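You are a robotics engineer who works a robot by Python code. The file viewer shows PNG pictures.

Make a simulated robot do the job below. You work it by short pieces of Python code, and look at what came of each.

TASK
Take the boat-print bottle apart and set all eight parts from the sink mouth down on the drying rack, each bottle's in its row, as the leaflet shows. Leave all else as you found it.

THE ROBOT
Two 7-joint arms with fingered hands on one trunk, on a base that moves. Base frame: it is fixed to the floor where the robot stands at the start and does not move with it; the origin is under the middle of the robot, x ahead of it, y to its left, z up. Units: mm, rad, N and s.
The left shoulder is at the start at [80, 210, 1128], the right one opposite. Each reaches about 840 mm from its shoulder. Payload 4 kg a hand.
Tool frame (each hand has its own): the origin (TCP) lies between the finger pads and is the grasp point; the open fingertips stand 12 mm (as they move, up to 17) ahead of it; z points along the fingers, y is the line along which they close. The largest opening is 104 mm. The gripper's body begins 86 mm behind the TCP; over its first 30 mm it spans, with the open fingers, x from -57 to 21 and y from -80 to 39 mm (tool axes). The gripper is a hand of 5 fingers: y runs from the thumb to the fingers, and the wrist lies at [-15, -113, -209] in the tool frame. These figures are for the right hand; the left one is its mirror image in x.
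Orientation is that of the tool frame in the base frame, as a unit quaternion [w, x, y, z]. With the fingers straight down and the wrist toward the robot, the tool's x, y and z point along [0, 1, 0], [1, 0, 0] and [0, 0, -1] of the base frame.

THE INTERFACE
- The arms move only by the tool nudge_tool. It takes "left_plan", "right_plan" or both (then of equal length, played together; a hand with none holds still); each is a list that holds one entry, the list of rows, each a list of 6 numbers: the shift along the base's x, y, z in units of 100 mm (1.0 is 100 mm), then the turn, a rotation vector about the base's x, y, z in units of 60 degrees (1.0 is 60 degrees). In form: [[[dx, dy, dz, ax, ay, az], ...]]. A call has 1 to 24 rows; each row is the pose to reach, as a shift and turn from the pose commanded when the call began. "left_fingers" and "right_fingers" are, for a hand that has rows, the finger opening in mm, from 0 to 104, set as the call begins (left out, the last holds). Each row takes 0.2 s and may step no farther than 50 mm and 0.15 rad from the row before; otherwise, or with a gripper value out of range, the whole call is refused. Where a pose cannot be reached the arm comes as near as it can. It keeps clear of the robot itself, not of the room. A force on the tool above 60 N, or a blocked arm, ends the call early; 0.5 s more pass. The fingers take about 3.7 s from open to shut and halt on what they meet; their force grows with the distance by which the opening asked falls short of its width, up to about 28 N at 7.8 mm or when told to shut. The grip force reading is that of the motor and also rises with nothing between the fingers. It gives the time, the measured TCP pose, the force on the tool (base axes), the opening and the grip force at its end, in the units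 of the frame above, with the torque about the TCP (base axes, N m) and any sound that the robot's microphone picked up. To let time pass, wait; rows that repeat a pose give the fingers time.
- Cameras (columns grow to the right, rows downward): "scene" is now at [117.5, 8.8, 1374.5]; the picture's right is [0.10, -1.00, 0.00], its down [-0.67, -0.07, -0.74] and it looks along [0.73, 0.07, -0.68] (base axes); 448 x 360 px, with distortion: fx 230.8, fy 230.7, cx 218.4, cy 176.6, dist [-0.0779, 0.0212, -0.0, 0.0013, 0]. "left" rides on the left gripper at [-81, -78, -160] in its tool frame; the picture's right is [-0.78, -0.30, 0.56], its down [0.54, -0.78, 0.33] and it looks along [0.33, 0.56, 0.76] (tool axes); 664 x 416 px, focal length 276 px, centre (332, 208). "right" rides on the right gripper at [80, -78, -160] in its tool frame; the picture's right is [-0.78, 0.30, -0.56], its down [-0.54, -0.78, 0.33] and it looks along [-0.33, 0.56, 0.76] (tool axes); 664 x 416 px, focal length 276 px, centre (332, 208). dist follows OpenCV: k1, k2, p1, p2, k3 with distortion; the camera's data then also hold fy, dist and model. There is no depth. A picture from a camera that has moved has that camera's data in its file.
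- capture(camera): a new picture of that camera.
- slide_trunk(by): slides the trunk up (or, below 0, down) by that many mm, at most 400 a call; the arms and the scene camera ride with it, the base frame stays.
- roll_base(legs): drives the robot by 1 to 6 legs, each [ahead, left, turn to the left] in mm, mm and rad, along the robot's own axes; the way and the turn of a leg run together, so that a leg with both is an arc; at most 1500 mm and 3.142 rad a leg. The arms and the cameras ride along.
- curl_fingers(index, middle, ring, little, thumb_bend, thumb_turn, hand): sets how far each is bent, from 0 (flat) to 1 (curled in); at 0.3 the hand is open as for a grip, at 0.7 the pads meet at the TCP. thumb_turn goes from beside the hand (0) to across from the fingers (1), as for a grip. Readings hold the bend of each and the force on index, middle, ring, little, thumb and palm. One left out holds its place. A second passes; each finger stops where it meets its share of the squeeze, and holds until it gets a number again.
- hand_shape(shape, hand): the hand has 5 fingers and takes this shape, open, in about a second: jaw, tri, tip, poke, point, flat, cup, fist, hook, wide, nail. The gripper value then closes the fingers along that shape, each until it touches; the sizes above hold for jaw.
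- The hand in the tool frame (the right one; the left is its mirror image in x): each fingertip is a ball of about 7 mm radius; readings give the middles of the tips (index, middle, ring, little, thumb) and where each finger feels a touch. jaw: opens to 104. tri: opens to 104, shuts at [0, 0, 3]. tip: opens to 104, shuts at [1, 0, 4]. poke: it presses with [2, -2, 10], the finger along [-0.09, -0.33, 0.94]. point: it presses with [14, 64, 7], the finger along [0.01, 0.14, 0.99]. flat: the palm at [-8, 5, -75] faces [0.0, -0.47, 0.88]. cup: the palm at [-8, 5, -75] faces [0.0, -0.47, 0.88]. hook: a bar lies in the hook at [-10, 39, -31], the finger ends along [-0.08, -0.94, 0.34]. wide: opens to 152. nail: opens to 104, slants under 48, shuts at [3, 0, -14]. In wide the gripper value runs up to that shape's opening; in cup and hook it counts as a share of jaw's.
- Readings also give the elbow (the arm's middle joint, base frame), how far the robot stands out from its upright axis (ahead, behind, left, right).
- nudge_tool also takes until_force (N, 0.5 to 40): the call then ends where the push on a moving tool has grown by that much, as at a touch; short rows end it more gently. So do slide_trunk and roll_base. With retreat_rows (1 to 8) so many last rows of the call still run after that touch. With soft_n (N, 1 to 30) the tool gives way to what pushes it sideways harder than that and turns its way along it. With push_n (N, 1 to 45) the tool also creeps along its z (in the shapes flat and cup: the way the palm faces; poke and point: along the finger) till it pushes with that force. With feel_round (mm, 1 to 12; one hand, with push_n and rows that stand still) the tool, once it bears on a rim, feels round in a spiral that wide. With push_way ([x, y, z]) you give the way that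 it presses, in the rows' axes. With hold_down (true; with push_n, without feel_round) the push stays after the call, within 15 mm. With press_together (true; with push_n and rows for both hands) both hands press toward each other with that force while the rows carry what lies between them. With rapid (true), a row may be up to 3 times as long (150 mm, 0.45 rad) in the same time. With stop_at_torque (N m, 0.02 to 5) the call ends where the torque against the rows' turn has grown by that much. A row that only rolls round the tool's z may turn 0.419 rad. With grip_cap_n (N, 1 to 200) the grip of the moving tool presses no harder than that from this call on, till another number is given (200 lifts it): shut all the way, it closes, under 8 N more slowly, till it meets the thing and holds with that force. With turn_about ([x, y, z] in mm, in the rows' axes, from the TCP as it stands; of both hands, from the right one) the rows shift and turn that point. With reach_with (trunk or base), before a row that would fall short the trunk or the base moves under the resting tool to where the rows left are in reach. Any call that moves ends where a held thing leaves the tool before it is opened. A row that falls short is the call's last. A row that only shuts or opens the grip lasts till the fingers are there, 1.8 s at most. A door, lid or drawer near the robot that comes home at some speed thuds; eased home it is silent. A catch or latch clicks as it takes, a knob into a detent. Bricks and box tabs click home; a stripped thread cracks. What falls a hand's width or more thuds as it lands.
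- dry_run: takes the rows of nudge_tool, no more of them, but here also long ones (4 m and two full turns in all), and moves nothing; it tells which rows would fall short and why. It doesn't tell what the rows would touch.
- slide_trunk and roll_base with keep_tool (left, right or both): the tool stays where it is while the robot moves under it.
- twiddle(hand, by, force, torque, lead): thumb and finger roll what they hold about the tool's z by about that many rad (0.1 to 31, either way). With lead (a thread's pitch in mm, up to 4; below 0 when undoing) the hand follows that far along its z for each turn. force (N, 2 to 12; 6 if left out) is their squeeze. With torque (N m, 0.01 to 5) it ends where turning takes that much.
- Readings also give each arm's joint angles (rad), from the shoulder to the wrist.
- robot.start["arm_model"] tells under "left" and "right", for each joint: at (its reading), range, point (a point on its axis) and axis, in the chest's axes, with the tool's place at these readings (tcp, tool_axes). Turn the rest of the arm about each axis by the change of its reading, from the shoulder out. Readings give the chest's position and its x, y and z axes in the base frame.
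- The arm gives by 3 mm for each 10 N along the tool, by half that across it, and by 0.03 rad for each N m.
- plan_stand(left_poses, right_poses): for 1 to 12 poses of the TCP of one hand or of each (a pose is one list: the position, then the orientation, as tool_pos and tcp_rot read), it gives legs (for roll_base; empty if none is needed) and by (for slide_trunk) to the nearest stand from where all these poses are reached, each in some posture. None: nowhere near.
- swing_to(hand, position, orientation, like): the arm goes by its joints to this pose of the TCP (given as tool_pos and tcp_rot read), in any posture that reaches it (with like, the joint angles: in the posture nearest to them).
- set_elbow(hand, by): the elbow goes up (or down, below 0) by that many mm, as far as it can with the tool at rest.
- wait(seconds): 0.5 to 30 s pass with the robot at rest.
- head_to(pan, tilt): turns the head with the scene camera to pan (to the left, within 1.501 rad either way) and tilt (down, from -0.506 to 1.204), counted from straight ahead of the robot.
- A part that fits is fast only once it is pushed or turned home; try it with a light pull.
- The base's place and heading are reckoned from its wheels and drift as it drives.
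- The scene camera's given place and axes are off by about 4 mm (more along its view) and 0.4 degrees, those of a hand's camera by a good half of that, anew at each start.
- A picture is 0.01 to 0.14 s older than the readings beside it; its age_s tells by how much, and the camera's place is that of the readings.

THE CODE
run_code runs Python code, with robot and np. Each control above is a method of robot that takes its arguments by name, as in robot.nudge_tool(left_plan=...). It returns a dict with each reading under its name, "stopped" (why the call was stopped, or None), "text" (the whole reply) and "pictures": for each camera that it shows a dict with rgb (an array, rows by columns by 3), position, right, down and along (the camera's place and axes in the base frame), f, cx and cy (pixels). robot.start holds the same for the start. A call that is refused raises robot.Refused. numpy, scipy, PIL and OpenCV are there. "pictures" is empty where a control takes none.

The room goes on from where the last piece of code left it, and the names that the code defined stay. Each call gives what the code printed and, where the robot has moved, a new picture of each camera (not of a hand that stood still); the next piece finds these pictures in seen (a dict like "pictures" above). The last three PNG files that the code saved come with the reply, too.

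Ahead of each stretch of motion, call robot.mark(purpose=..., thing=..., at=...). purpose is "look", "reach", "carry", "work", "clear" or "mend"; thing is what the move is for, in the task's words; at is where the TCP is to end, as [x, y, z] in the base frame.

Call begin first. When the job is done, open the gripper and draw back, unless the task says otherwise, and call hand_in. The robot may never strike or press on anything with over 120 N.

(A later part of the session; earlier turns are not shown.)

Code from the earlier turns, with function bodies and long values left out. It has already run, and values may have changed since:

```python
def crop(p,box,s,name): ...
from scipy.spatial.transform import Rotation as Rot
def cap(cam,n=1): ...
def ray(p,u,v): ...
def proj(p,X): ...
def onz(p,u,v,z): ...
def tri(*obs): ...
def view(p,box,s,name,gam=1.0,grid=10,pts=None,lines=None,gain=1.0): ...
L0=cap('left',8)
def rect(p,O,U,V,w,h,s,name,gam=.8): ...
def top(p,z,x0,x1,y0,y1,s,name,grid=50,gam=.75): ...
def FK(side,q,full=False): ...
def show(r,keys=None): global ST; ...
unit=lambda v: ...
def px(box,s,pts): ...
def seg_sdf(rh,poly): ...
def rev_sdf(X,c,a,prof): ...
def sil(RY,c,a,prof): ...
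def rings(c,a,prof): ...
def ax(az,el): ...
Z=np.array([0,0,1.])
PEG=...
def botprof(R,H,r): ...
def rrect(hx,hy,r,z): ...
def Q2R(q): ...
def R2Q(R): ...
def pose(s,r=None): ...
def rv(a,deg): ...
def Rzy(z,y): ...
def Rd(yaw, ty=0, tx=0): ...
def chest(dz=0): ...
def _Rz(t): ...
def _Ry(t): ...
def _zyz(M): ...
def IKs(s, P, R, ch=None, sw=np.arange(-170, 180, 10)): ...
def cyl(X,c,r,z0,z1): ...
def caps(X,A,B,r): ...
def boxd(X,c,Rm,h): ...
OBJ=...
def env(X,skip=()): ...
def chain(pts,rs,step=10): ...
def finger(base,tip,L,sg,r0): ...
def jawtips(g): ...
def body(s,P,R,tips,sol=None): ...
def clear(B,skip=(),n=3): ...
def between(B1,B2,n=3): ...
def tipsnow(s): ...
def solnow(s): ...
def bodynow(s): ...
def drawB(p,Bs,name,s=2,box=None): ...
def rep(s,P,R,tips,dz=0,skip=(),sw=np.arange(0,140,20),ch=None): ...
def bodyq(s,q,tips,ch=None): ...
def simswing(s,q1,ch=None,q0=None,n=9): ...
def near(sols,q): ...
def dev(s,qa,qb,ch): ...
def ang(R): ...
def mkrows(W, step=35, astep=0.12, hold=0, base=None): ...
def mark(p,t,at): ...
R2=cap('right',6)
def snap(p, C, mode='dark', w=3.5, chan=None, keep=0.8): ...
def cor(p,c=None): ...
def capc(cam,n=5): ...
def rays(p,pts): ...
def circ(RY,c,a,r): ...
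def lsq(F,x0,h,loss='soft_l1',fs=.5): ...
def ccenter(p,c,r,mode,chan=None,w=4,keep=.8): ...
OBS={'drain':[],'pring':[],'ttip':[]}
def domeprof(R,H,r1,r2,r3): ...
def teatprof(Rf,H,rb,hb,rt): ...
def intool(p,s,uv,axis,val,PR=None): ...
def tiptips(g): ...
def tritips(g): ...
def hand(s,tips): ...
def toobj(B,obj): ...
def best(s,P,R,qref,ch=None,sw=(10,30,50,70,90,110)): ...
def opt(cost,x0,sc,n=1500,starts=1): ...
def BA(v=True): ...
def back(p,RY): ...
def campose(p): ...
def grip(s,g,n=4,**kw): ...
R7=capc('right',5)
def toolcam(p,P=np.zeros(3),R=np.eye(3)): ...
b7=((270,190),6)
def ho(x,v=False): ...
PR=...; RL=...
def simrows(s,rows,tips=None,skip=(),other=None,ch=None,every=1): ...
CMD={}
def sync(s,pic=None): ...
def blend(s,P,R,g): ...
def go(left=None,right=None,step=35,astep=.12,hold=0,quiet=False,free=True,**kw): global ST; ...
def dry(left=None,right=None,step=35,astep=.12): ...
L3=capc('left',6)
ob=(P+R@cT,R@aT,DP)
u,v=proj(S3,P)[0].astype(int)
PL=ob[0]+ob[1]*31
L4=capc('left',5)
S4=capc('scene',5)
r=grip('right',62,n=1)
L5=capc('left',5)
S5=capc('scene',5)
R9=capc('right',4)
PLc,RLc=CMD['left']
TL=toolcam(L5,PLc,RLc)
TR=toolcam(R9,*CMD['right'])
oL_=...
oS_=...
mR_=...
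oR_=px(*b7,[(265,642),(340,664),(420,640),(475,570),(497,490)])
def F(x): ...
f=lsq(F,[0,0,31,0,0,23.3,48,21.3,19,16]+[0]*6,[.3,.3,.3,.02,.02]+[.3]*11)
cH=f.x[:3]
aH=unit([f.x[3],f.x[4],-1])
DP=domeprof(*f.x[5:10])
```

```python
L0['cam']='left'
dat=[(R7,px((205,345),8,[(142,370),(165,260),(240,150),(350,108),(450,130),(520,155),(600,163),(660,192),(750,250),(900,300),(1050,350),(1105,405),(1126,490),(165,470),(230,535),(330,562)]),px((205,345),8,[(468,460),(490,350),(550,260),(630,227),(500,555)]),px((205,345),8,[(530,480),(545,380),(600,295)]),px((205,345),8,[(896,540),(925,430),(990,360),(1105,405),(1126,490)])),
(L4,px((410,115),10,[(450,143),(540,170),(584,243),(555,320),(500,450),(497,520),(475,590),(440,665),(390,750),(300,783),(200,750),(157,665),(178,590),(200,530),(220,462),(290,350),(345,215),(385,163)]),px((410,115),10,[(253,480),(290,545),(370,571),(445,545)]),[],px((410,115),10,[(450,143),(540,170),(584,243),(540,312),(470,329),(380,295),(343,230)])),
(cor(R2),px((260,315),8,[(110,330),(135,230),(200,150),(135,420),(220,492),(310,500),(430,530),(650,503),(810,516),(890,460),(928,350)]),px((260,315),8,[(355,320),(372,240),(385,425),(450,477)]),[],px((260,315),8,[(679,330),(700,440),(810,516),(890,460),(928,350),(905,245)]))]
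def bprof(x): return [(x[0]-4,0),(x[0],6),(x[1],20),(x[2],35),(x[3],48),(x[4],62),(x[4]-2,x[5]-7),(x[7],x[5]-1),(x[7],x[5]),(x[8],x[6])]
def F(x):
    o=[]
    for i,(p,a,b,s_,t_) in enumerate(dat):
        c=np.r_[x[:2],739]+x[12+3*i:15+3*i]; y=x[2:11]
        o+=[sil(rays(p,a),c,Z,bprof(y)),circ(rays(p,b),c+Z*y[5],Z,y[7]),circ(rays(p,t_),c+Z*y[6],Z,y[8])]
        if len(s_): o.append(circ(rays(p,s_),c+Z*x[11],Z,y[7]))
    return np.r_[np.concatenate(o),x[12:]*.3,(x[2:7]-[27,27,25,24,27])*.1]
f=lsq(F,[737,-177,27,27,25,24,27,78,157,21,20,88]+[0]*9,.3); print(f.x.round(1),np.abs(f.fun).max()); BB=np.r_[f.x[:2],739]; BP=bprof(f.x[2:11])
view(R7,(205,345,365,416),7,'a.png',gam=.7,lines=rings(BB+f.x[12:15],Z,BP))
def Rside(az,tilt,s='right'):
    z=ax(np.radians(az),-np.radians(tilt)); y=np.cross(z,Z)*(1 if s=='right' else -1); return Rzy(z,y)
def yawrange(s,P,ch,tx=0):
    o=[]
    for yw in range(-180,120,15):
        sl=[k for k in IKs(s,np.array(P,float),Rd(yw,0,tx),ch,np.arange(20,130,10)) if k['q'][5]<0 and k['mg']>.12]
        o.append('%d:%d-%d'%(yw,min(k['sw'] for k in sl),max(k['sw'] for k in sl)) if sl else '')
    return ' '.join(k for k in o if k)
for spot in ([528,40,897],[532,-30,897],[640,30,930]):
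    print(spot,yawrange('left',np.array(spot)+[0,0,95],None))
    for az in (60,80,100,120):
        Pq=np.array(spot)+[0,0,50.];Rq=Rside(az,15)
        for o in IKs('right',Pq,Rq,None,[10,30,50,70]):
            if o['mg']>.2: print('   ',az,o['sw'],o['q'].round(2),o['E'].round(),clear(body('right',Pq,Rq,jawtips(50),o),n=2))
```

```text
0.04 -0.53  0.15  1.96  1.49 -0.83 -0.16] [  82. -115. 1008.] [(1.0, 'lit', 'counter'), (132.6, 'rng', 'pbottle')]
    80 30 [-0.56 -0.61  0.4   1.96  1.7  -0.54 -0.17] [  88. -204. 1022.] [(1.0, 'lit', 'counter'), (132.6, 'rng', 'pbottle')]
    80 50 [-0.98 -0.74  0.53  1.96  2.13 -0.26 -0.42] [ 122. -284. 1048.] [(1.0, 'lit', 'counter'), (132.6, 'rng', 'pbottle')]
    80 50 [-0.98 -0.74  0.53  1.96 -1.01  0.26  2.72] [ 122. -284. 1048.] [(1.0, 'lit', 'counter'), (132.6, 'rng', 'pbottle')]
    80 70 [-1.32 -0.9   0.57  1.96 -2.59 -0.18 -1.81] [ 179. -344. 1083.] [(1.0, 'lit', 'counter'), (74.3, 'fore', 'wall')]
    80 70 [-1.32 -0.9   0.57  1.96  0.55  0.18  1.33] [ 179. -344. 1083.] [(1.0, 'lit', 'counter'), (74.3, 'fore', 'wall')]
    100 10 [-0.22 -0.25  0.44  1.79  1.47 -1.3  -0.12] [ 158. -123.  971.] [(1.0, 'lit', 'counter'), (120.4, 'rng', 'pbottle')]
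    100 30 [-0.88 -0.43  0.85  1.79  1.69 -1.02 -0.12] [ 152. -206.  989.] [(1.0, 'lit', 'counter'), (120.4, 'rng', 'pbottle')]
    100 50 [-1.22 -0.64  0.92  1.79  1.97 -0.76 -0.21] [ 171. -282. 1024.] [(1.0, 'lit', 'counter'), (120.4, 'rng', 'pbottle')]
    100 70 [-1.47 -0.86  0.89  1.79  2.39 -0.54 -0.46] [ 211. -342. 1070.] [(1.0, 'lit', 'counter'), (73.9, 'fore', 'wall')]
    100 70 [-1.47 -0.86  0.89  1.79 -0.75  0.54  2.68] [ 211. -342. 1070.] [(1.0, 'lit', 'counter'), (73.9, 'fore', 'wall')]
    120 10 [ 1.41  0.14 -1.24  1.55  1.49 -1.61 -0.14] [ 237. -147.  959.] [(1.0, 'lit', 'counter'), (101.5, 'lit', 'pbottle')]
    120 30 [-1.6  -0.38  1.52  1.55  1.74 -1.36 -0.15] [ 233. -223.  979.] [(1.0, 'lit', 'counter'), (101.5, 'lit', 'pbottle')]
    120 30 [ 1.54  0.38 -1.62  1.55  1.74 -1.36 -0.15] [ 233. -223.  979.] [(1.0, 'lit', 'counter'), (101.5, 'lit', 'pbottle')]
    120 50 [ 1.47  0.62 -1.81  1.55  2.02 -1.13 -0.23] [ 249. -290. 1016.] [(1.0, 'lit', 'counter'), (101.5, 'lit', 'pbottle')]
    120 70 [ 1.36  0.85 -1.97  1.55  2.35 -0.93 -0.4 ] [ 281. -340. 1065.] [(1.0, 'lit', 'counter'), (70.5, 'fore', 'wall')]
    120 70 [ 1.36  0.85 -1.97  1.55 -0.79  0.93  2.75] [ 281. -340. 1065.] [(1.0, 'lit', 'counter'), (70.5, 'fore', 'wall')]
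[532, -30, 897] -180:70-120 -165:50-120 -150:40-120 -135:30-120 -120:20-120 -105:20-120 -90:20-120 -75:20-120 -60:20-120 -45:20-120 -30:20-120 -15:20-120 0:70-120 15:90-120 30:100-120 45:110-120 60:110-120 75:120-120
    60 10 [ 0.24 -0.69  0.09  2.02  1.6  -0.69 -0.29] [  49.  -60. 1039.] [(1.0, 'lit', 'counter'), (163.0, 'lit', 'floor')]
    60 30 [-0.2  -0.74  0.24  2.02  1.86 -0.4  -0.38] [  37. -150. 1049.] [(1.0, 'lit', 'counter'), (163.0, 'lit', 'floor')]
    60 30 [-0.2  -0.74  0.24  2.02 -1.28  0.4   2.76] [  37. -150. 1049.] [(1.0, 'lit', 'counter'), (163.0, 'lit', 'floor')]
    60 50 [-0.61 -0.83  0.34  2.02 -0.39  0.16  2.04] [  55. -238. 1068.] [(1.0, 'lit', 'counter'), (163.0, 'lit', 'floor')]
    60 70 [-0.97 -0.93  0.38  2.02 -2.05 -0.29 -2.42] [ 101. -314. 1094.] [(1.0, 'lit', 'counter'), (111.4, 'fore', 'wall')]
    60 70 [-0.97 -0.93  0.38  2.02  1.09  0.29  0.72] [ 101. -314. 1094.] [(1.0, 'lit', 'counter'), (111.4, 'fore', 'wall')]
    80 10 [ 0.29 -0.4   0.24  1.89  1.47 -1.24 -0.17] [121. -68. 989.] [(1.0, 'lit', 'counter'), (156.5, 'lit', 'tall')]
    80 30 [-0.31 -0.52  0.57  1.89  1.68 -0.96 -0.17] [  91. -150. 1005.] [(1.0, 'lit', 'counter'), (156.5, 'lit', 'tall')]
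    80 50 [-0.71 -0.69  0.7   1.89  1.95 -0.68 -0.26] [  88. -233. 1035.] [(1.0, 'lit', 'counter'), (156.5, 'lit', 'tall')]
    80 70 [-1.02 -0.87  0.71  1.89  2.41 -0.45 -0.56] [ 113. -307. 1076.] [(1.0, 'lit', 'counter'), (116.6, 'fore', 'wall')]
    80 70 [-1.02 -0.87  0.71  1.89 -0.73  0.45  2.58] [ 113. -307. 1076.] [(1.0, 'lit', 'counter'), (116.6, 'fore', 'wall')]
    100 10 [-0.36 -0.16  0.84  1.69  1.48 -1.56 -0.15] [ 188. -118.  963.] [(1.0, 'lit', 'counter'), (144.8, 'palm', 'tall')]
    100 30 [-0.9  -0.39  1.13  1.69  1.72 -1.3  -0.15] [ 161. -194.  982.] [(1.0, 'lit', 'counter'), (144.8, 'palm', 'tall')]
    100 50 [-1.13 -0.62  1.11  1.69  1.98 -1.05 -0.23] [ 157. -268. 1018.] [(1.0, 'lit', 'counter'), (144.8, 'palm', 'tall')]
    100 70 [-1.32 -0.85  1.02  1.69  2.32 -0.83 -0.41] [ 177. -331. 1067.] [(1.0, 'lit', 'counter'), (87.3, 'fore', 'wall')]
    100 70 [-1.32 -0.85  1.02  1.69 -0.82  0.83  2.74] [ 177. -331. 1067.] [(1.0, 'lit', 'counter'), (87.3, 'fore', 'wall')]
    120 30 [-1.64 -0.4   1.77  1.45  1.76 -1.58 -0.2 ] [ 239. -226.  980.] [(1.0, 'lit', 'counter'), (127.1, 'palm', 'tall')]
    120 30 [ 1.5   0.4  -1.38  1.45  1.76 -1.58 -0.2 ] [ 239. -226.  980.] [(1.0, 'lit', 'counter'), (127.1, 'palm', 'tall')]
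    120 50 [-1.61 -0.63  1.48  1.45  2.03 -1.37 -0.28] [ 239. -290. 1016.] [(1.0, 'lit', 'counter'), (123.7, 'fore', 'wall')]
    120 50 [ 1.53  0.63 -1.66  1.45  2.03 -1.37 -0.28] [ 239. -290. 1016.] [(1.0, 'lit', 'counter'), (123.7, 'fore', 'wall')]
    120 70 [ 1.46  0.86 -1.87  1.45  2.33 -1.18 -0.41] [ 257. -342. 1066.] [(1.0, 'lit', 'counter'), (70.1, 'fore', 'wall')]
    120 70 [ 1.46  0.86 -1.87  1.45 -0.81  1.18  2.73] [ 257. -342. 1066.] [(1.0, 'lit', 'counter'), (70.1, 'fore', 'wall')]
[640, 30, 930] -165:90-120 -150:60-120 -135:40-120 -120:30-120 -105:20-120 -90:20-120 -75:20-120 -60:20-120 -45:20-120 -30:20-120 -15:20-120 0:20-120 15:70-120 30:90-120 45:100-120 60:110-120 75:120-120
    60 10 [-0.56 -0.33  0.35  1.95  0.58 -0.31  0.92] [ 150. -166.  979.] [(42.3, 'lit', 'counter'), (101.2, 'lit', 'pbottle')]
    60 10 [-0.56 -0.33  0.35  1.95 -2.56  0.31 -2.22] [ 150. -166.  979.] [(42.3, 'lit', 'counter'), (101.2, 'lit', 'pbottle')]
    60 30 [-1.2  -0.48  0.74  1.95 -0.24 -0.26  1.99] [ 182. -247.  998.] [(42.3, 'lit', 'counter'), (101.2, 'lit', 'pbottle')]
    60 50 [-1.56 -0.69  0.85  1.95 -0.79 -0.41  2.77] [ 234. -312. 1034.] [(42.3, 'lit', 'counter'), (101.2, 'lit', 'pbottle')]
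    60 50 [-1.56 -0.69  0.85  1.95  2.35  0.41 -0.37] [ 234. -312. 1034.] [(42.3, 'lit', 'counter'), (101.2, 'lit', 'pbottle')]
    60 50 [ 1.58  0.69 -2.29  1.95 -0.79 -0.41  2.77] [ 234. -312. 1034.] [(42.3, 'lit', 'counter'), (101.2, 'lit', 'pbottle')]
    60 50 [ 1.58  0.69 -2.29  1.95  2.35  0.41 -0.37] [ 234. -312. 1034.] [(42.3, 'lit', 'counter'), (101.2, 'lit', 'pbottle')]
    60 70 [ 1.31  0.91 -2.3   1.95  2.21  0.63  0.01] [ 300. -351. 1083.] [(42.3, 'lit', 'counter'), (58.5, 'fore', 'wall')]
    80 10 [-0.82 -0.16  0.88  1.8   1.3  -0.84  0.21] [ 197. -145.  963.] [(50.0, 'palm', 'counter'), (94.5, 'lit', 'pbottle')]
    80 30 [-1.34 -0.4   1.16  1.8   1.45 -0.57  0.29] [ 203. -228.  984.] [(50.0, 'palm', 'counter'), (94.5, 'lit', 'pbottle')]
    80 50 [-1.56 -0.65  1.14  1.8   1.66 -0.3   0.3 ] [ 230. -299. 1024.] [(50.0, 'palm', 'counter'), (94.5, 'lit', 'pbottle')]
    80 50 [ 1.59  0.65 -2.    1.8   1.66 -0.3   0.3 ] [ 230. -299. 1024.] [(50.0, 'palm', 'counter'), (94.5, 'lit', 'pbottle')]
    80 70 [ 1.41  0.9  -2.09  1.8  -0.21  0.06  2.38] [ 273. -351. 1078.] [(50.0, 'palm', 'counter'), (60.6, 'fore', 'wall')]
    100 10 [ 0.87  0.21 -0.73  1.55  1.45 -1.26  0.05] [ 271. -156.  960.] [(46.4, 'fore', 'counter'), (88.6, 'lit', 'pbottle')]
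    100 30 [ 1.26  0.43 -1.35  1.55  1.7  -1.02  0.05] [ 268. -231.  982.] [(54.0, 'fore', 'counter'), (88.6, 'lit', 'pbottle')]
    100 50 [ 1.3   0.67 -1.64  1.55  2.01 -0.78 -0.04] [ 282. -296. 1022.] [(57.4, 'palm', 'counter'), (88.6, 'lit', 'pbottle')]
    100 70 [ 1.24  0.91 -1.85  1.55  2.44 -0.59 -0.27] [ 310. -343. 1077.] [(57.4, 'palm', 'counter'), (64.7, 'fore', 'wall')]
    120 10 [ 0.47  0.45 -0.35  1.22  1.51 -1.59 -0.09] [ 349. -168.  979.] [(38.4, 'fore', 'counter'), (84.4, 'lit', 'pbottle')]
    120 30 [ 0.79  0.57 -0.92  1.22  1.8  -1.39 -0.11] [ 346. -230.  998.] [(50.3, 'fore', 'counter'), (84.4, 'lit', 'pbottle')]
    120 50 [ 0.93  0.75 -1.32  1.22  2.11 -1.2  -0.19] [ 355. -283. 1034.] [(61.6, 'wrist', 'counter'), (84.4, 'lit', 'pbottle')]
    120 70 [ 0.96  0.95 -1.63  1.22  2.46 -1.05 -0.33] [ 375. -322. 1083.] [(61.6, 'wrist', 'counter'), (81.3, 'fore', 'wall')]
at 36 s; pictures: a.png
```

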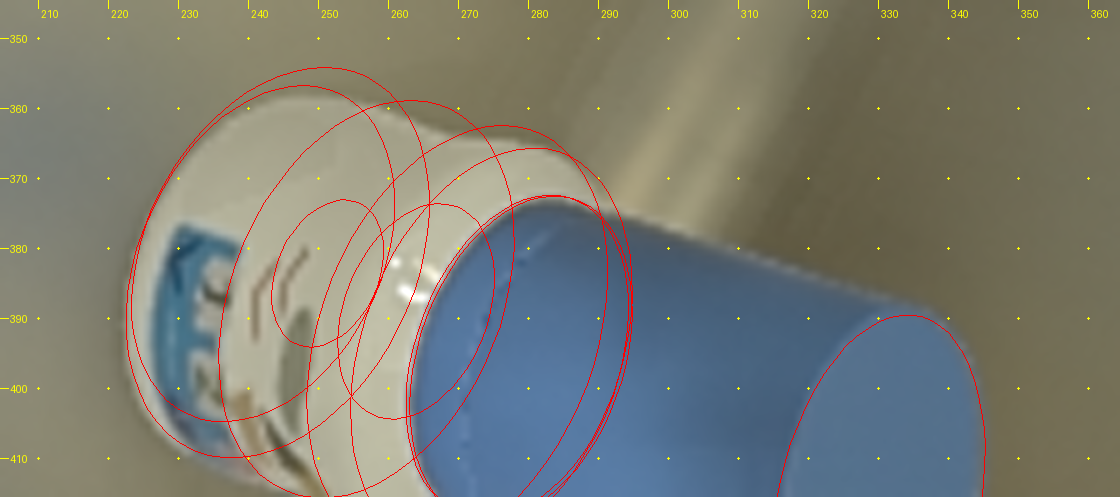

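```python
print(f.x.round(1))
PT=BA(False)
for k in PEG:
    pts=[PT[k+str(i)] for i in range(4) if k+str(i) in PT]
    if k+'2' in PT: print(k,((PT[k+'0']+PT[k+'2'])/2).round(1))
def align(a,b):
    a=unit(a);b=unit(b); w=np.cross(a,b); return Rot.from_rotvec(unit(w)*np.arctan2(np.linalg.norm(w),a@b)).as_matrix() if np.linalg.norm(w)>1e-9 else np.eye(3)
def placepose(c,R0,cH,aH):
    R=align(R0@aH,Z)@R0; return np.array(c,float)-R@cH,R
Pp,Rp=placepose([744,365,958],Rd(-15),cH,aH)
rep('left',Pp-[0,0,49],Rp,tritips(54),sw=[30,50,70])
PR,RR=CMD['right']
WL=[(PLc-32*RLc[:,2],RLc),([715,300,1090],Rp),(Pp,Rp)]
Rmid=Rot.from_rotvec(.55*Rot.from_matrix(Rd(25)@RR.T).as_rotvec()).as_matrix()@RR
WR=[(PR+8*RLc[:,2],RR),([640,10,1070],Rmid),([600,-110,1020],Rd(25))]
rows=dry(left=WL,right=WR,step=[16,30,25],astep=.135)
print([between(body('right',*a,tiptips(61)),body('left',*b,tritips(40)),1)[0][0] for a,b in zip(rows['right'],rows['left'])])
simrows('right',rows['right'],every=4); simrows('left',rows['left'],every=4)
```

```text
[ 737.7 -179.8   31.2   11.5   29.9   15.8   30.1   78.1  156.6   22.2   21.4   91.4   -2.1    1.4    0.3    0.8   -0.2    1.8    0.6   -0.8   -1. ]
tB [752.7 245.2 910.2]
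tF [678.4 239.5 910.3]
rB [748.  303.1 910.8]
rF [674.2 297.6 910.7]
cB [743.2 364.8 910.7]
cF [669.4 359.5 910.8]
bB [737.5 434.7 911.2]
 hand [(16.5, 'mid', 'rack'), (18.6, 'lit', 'pbB'), (19.6, 'mid', 'leaflet')]
  sw 30 [ 0.76  0.75 -0.79  1.42  0.68 -1.36 -0.14] mg 0.65 d 429 [ 381.  454. 1027.] [(74.8, 'fore', 'counter')]
  sw 50 [ 0.93  0.94 -1.17  1.42  0.9  -1.19  0.03] mg 0.81 d 429 [ 377.  511. 1073.] [(114.9, 'fore', 'pbF')]
  sw 70 [ 0.99  1.16 -1.47  1.42  1.1  -1.    0.16] mg 0.88 d 429 [ 383.  550. 1134.] [(121.6, 'fore', 'pbF')]
  sw 70 [ 0.99  1.16 -1.47  1.42 -2.04  1.   -2.98] mg 0.03 d 429 [ 383.  550. 1134.] [(121.6, 'fore', 'pbF')]
22 rows: ['every row is in reach']
[32.9, 49.6, 45.0, 50.3, 63.0, 78.4, 92.6, 108.3, 127.0, 146.5, 167.7, 176.7, 187.5, 205.5, 219.8, 235.1, 253.3, 274.0, 296.8, 321.2, 343.9, 368.7]
0 [ 657.  159. 1112.] sw 110 [ 0.07  1.4  -2.29  1.8  -0.69 -1.59 -0.06] dq 0.03 mg 0.28 [(59.2, 'cam', 'counter'), (135.6, 'palm', 'rack')] 
4 [ 652.  118. 1098.] sw 95 [ 0.17  1.28 -2.15  1.91 -0.62 -1.65  0.03] dq 0.05 mg 0.35 [(58.9, 'cam', 'counter'), (149.7, 'idx', 'rack')] 
8 [ 646.   64. 1084.] sw 75 [ 0.37  1.11 -1.93  2.07 -0.47 -1.65  0.09] dq 0.06 mg 0.36 [(95.0, 'cam', 'counter'), (168.0, 'fore', 'wall')] 
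12 [ 640.   10. 1070.] sw 55 [ 0.6   0.89 -1.63  2.21 -0.22 -1.59  0.05] dq 0.09 mg 0.36 [(114.8, 'fore', 'counter'), (140.6, 'fore', 'wall')] 
16 [ 622.  -43. 1048.] sw 40 [ 0.81  0.71 -1.32  2.27  0.19 -1.6  -0.01] dq 0.14 mg 0.30 [(112.2, 'fore', 'counter'), (140.6, 'fore', 'wall')] 
20 [ 604.  -97. 1026.] sw 40 [ 1.1   0.77 -1.17  2.16  0.75 -1.59  0.08] dq 0.13 mg 0.40 [(107.8, 'fore', 'wall'), (111.1, 'thb', 'counter')] 
21 [ 600. -110. 1020.] sw 40 [ 1.16  0.78 -1.15  2.11  0.87 -1.58  0.08] dq 0.12 mg 0.42 [(102.8, 'fore', 'wall'), (106.8, 'thb', 'counter')] 
0 [ 674.  171. 1150.] sw 35 [ 0.45  1.15 -0.66  1.55  1.2  -1.75  0.51] dq 0.05 mg 0.26 [(157.1, 'fore', 'counter'), (160.7, 'fore', 'pbF')] 
4 [ 689.  211. 1144.] sw 35 [ 0.49  1.16 -0.65  1.56  1.12 -1.78  0.43] dq 0.04 mg 0.23 [(159.2, 'fore', 'counter'), (166.5, 'fore', 'pbF')] 
8 [ 702.  255. 1117.] sw 35 [ 0.56  1.1  -0.68  1.61  0.96 -1.77  0.32] dq 0.04 mg 0.23 [(144.1, 'fore', 'counter'), (149.4, 'mid', 'leaflet')] 
12 [ 715.  300. 1090.] sw 35 [ 0.63  1.03 -0.72  1.66  0.79 -1.73  0.21] dq 0.04 mg 0.28 [(125.8, 'mid', 'leaflet'), (126.4, 'fore', 'counter')] 
16 [ 729.  329. 1044.] sw 35 [ 0.71  0.95 -0.78  1.59  0.78 -1.6   0.1 ] dq 0.03 mg 0.41 [(88.1, 'mid', 'pcB'), (90.0, 'mid', 'leaflet')] 
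20 [742. 358. 999.] sw 35 [ 0.77  0.89 -0.83  1.49  0.77 -1.47 -0.02] dq 0.03 mg 0.54 [(41.3, 'mid', 'pcB'), (54.2, 'mid', 'leaflet')] 
21 [746. 366. 987.] sw 35 [ 0.78  0.88 -0.83  1.46  0.77 -1.44 -0.05] dq 0.03 mg 0.57 [(32.5, 'mid', 'pcB'), (45.2, 'mid', 'leaflet')]
at 36 s; pictures: scene
```

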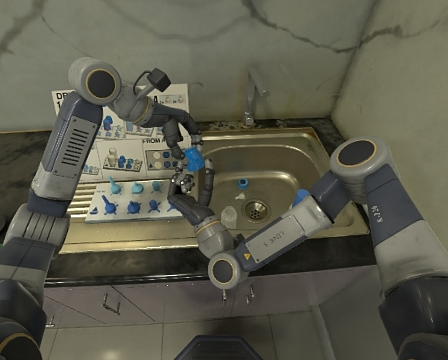

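```python
mark('carry','dome cap of the plain bottle',Pp-[0,0,48])
r=go(left=WL,right=WR,step=[16,30,25],astep=.135,hold=1); print(r.get('left_touch'))
L6=capc('left',6);S6=capc('scene',6);R10=capc('right',4)
print(CMD['left'][0],campose(L6)[0])
P,R=CMD['left']; ob=(P+R@cH,R@aH,DP)
view(L6,(280,170,560,416),4,'a.png',gam=.7,lines=rings(*ob)[:1]+sum([rings([*PEG[k],910],Z,[(24.7,0)]) for k in PEG],[]))
view(S6,(80,140,200,225),10,'b.png',gam=.7,lines=rings(*ob)[:1])
```

```text
stopped: None t 42.0
left pos [745.3, 364.6, 988.1] rot [-0.004, 0.792, 0.61, -0.035] F [0.2, 0.8, -0.5] T [-0.02, 0.0, -0.01] gap 33.6 grip 8.0 ff [2.7, 4.2, 0.0, 0.0, 7.1, 0.0] q [0.838, 0.918, -0.932, 1.477, 0.834, -1.398, -0.003] elb [393.3, 495.7, 1064.5]
right pos [600.2, -109.6, 1020.4] rot [-0.001, 0.538, 0.843, 0.001] F [-0.5, -0.3, -0.7] T [0.01, 0.02, -0.02] gap 61.1 grip 0.1 ff [0.0, 0.1, 0.1, 0.1, 0.0, 0.0] q [1.218, 0.862, -1.237, 2.117, 0.93, -1.515, 0.147] elb [308.9, -325.4, 1058.2]
{'left_touch': [[-6.9, 19.3, 5.5], [7.7, 21.8, 6.3], None, None, [0.6, -19.9, 5.4]], "left joints allow a turn about the tool's z of": [1.745, -2.618], "right joints allow a turn about the tool's z of": [0.873, -3.491]}
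[[-6.9, 19.3, 5.5], [7.7, 21.8, 6.3], None, None, [0.6, -19.9, 5.4]]
[745.487 365.271 987.512] [745.824 365.579 987.156]
at 42 s; pictures: scene, right, left, a.png, b.png
```

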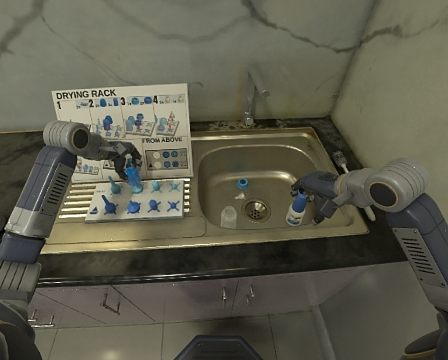

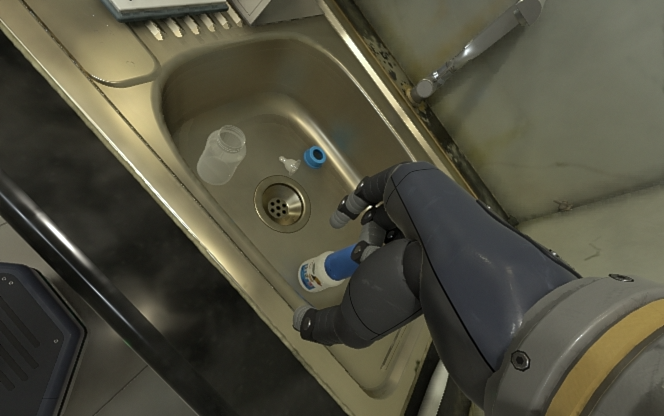

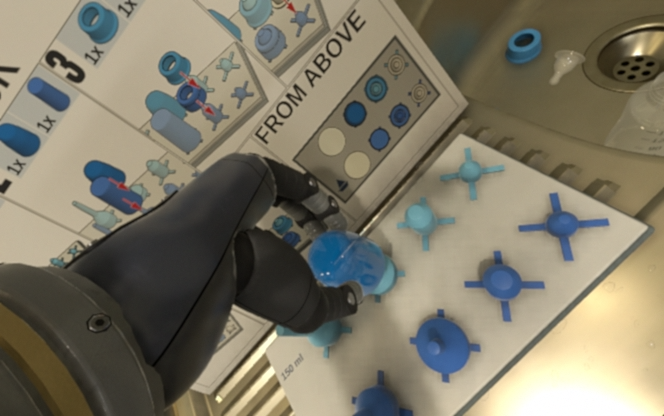

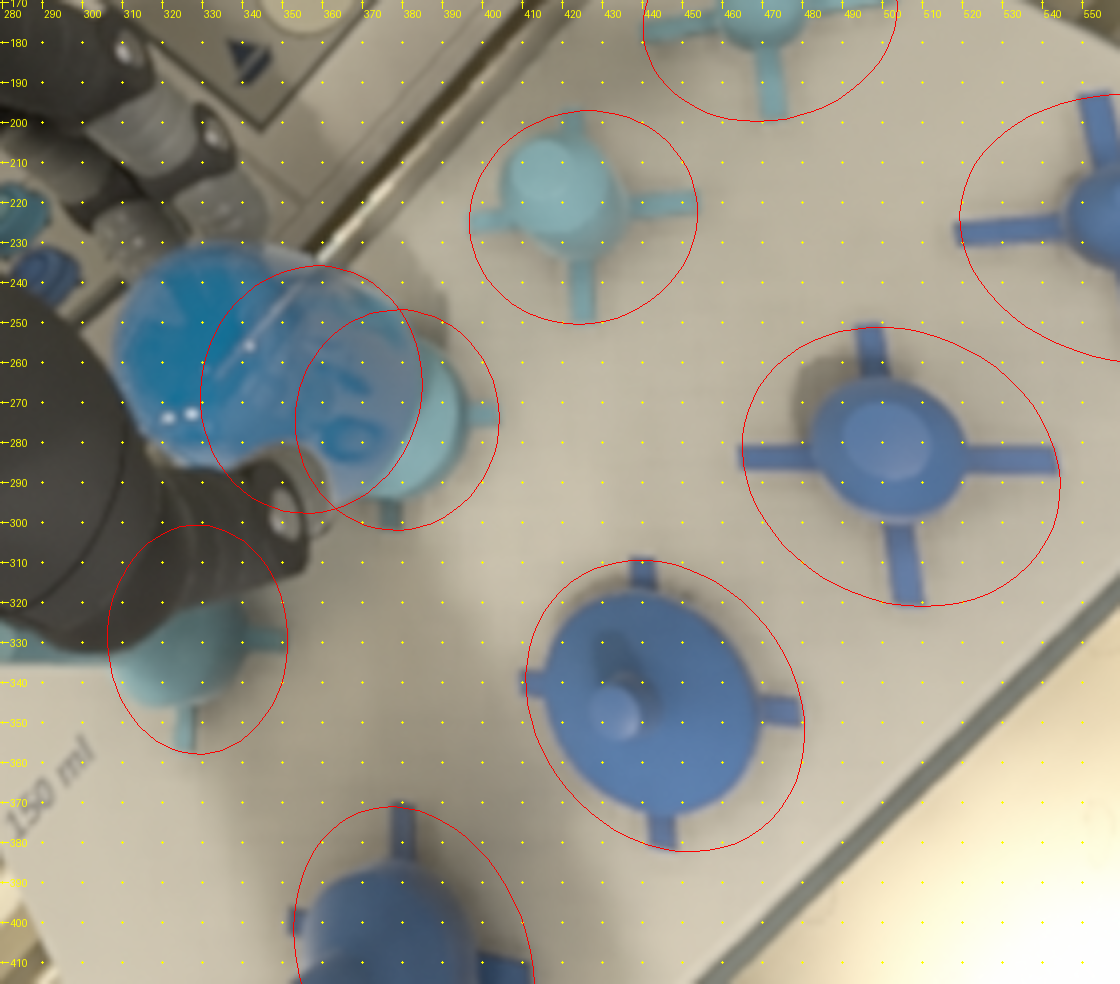

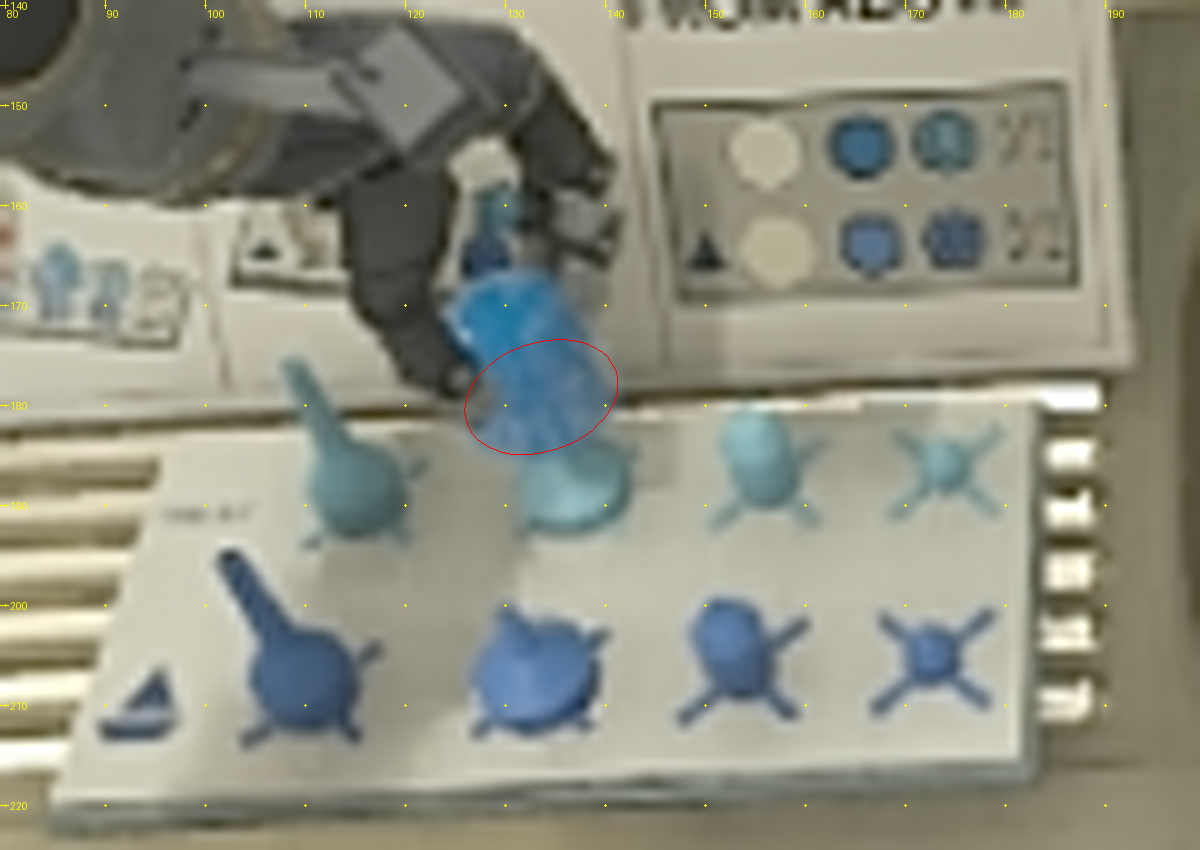

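```python
PEG.update(cB=[744.6,365.6],cF=[670.2,360.0])
Pp,Rp=placepose([*PEG['cB'],909],Rd(-15),cH,aH)
r=go(left=[(Pp+[0,0,14],Rp)],step=12,quiet=True)
r=go(left=[(Pp,Rp)],step=4,until_force=2.5)
L7=capc('left',5); P,R=pose('left'); print(P+R@cH,campose(L7)[0]+R@cH, r.get('left_touch'))
view(L7,(280,190,460,350),6,'a.png',gam=.7)
```

```text
left resync, off by [-0.3  1.1  5.5]
stopped: stopped in row 4 (left hand): the force on the tool changed by as much as was asked; the commanded pose now lies on the row's line, as far along as the tool got t 44.4
left pos [745.9, 367.3, 943.8] rot [-0.004, 0.792, 0.61, -0.035] F [-0.1, -0.3, -0.7] T [-0.02, 0.01, -0.01] gap 33.9 grip 7.8 ff [2.7, 4.1, 0.0, 0.1, 7.1, 0.1] q [0.86, 0.841, -0.981, 1.435, 0.796, -1.299, -0.049] elb [376.2, 485.0, 1049.2]
{'left_touch': [[-6.5, 19.2, 6.2], [7.0, 20.0, 5.0], None, None, [-0.8, -19.6, 4.6]], "left joints allow a turn about the tool's z of": [1.745, -2.793], 'stopped in row 4 (left hand)': "the force on the tool changed by as much as was asked; the commanded pose now lies on the row's line, as far along as the tool got"}
[744.246 366.675 914.546] [744.513 366.195 915.105] [[-6.5, 19.2, 6.2], [7.0, 20.0, 5.0], None, None, [-0.8, -19.6, 4.6]]
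at 44 s; pictures: scene, left, a.png
```

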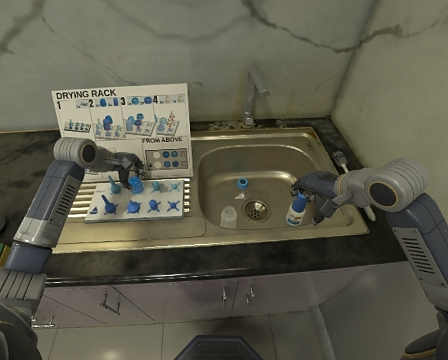

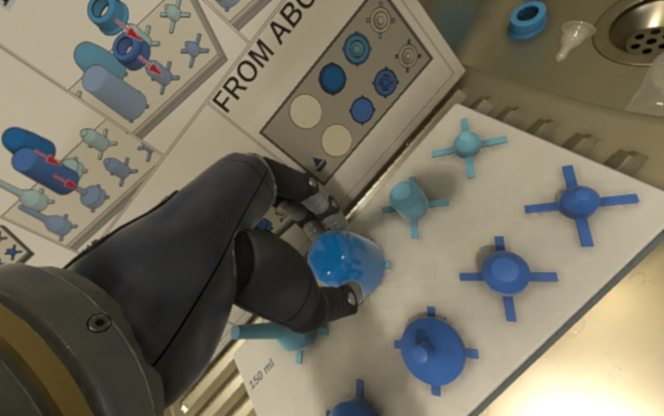

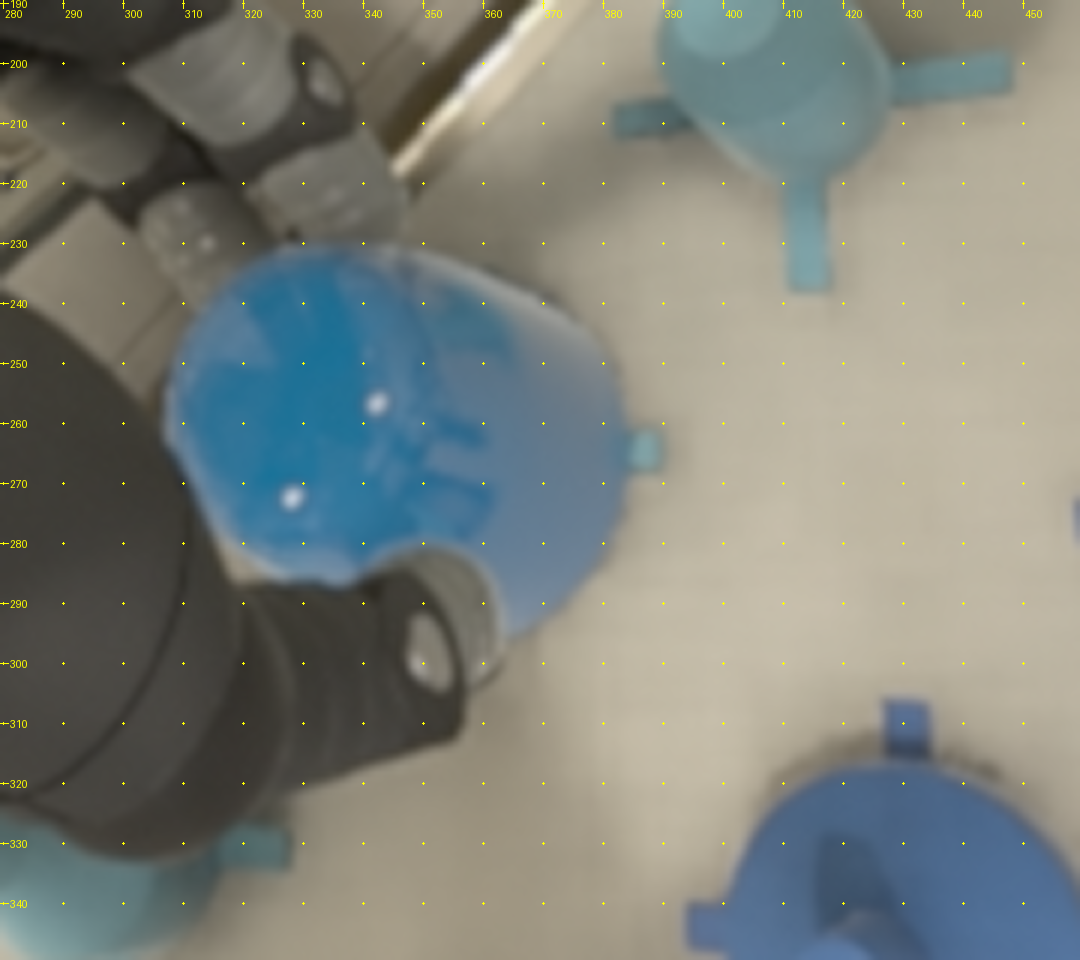

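```python
mark('clear','dome cap of the plain bottle',P+[0,0,70])
r=grip('left',56,n=1)
L8=capc('left',5); view(L8,(280,190,460,350),6,'a.png',gam=.7)
bb=((280,170),4)
for k,uv in dict(rB1=(697,201),rB2=(583,322),rB3=(468,222),rF0=(868,323),rF1=(1058,462),rF2=(910,605),rF3=(738,457),cF0=(642,556),cF1=(801,715),cF2=(663,849),cF3=(521,682),cB1=(501,415),cB2=(391,529),bB1=(287,638),bB2=(184,750),bF0=(402,801),tB2=(775,121),tF3=(955,235),tF0=(1093,93)).items(): OBS[k].append((L6,px(*bb,[uv])[0]))
bb=((280,190),6)
for k,uv in dict(rB1=(1012,72),rB2=(810,293),rB3=(613,121),cF0=(906,701),cB1=(663,450),bB1=(292,850)).items(): OBS[k].append((L7,px(*bb,[uv])[0]))
```

```text
stopped: None t 45.9
left pos [745.9, 367.3, 943.6] rot [-0.004, 0.792, 0.61, -0.035] F [0.9, 0.2, 0.5] T [0.0, 0.04, 0.0] gap 56.7 grip 0.0 ff [0.1, 0.0, 0.0, 0.1, 0.0, 0.0] q [0.86, 0.841, -0.981, 1.435, 0.796, -1.299, -0.049] elb [378.4, 487.6, 1048.7]
{'left_mean force': [-0.1, -0.01, 0.33], 'right_mean force': [0.11, -0.05, -0.02], "left joints allow a turn about the tool's z of": [1.745, -2.793]}
[[-9.4, 35.0, 4.0], [9.3, 34.9, 4.3], [25.3, -7.7, -56.8], [36.9, -8.0, -61.7], [0.4, -35.5, 3.2]]
Traceback (most recent call last):
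  File "code39", line 6, in <module>
    for k,uv in dict(rB1=(697,201),rB2=(583,322),rB3=(468,222),rF0=(868,323),rF1=(1058,462),rF2=(910,605),rF3=(738,457),cF0=(642,556),cF1=(801,715),cF2=(663,849),cF3=(521,682),cB1=(501,415),cB2=(391,529),bB1=(287,638),bB2=(184,750),bF0=(402,801),tB2=(775,121),tF3=(955,235),tF0=(1093,93)).items(): OBS[k].append((L6,px(*bb,[uv])[0]))
                                                                                                                                                                                                                                                                                                          ~~~^^^
KeyError: 'rB3'
at 46 s; pictures: scene, left, a.png
```

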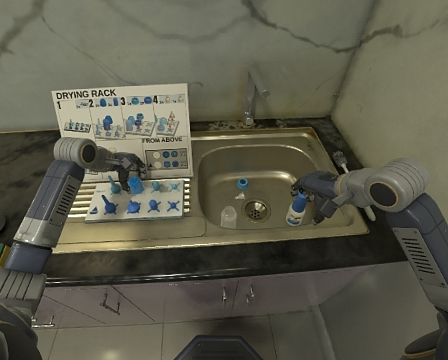

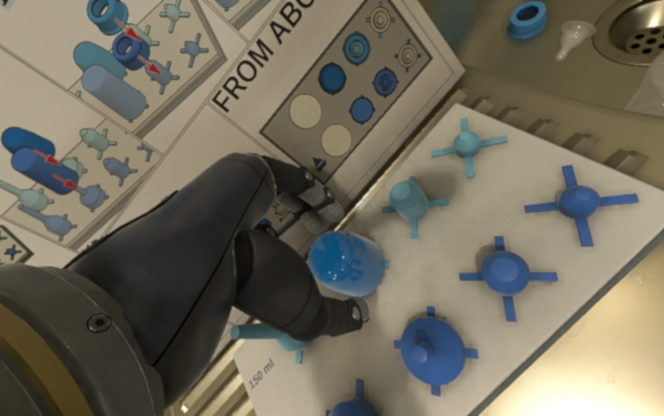

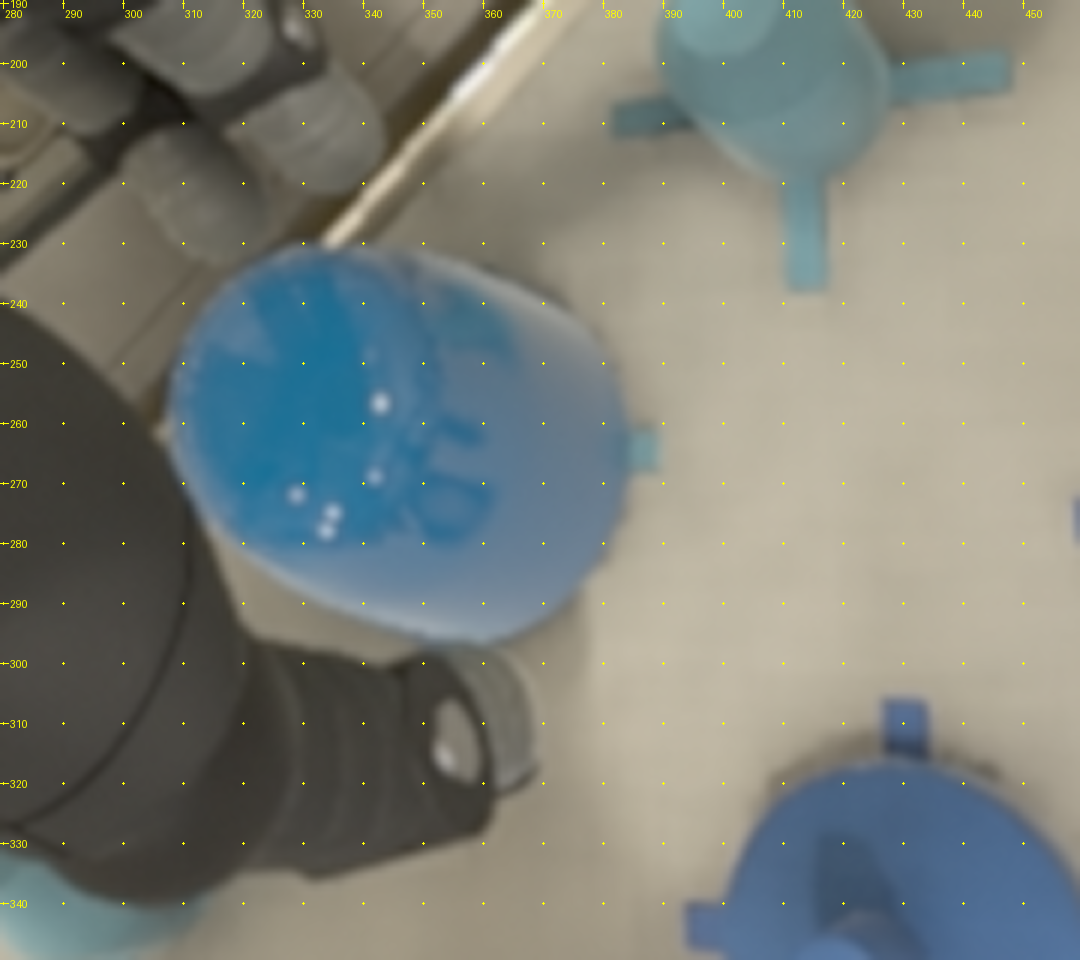

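```python
def addobs(p,bb,d):
    for k,uv in d.items(): OBS[k]=[o for o in OBS.get(k,[]) if o[0] is not p]+[(p,px(*bb,[uv])[0])]
addobs(L6,((280,170),4),dict(rB1=(697,201),rB2=(583,322),rB3=(468,222),rF0=(868,323),rF1=(1058,462),rF2=(910,605),rF3=(738,457),cF0=(642,556),cF1=(801,715),cF2=(663,849),cF3=(521,682),cB1=(501,415),cB2=(391,529),bB1=(287,638),bB2=(184,750),bF0=(402,801),tB2=(775,121),tF3=(955,235),tF0=(1093,93)))
addobs(L7,((280,190),6),dict(rB1=(1012,72),rB2=(810,293),rB3=(613,121),cF0=(906,701),cB1=(663,450),bB1=(292,850)))
for p in (L3,L4,R7,R10):
    o=ccenter(p,[778,-44,740],57,'dark',w=3,keep=.7); OBS['drain'].append((p,o[0])); print(o[1:],end=' ')
    o=ccenter(p,[904,1,761],12.2,'out',[0,.5,.5],w=2.5); OBS['pring'].append((p,o[0])); print(o[1:])
for p in (L6,L7):
    o=ccenter(p,[904,1,761],12.2,'out',[0,.5,.5],w=2.5); OBS['pring'].append((p,o[0])); print(o[1:])
PT=BA(); print({k:PT[k].round(1) for k in ('drain','pring','ttip')})
for k in PEG:
    if k+'2' in PT: print(k,((PT[k+'0']+PT[k+'2'])/2).round(1))
OBJ['pcB']=(PEG['cB'],23,909,960)
view(R10,(0,0,420,416),3,'a.png',gam=.55,grid=20)
top(cor(R10),897,440,700,-250,300,2.4,'b.png',grid=20,gam=.5)
top(cor(S6),897,440,700,-250,300,2.4,'c.png',grid=20,gam=.5)
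for yw,tx in ((-45,0),(-45,8)):
    print(yw,tx); rep('left',[737,-179,882],Rd(yw,0,tx),tritips(60),sw=[30,70],skip=('tall',))
```

```text
(array([777.564, -43.329, 740.   ]), np.float64(55.98724342605436), np.float64(0.2861224846926761)) (array([904.161,   0.96 , 761.   ]), np.float64(11.336993938672034), np.float64(0.12592905978809366))
(array([780.173, -44.662, 740.   ]), np.float64(55.849139601755546), np.float64(0.2502189785725101)) (array([906.705,  -0.313, 761.   ]), np.float64(11.651436373456065), np.float64(0.02639904918392847))
(array([776.548, -42.198, 740.   ]), np.float64(57.09452843037581), np.float64(0.15496658543068334)) (array([902.365,   2.418, 761.   ]), np.float64(12.464257895505465), np.float64(0.10701238363639774))
(array([778.804, -41.486, 740.   ]), np.float64(57.38432209873901), np.float64(0.2775210831268258)) (array([905.476,   3.339, 761.   ]), np.float64(12.231151115422685), np.float64(0.042808075534916105))
(array([905.496,   1.002, 761.   ]), np.float64(12.009751992006626), np.float64(0.06968321155306727))
(array([905.693,  -0.419, 761.   ]), np.float64(12.01018274766342), np.float64(0.06442597069744616))
{'scene': array([ 0.327, -0.229, -1.69 ,  0.031,  0.075, -0.154]), 'left': array([1.682, 1.43 , 0.518, 0.005, 0.021, 0.097]), 'right': array([ 1.074, -0.625, -3.264, -0.048,  0.087,  0.072])} rms 0.38 perpic max 1.3
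{'drain': array([777.2, -44.2, 740.2]), 'pring': array([903.6,   0.3, 761. ]), 'ttip': array([830.6,  30.9, 745.8])}
tB [752.1 244.6 909.8]
tF [677.7 238.9 910.5]
rB [747.6 302.7 909.9]
rF [673.5 296.8 910.8]
cB [742.9 364.4 909.9]
cF [668.7 358.7 910.5]
bB [737.1 434.3 910.4]
-45 0
 hand [(27.5, 'idx', 'counter'), (56.1, 'thb', 'bbottle'), (131.5, 'thb', 'floor')]
-45 8
 hand [(21.3, 'idx', 'counter'), (52.0, 'mid', 'bbottle'), (127.1, 'idx', 'floor')]
at 46 s; pictures: a.png, b.png, c.png
```

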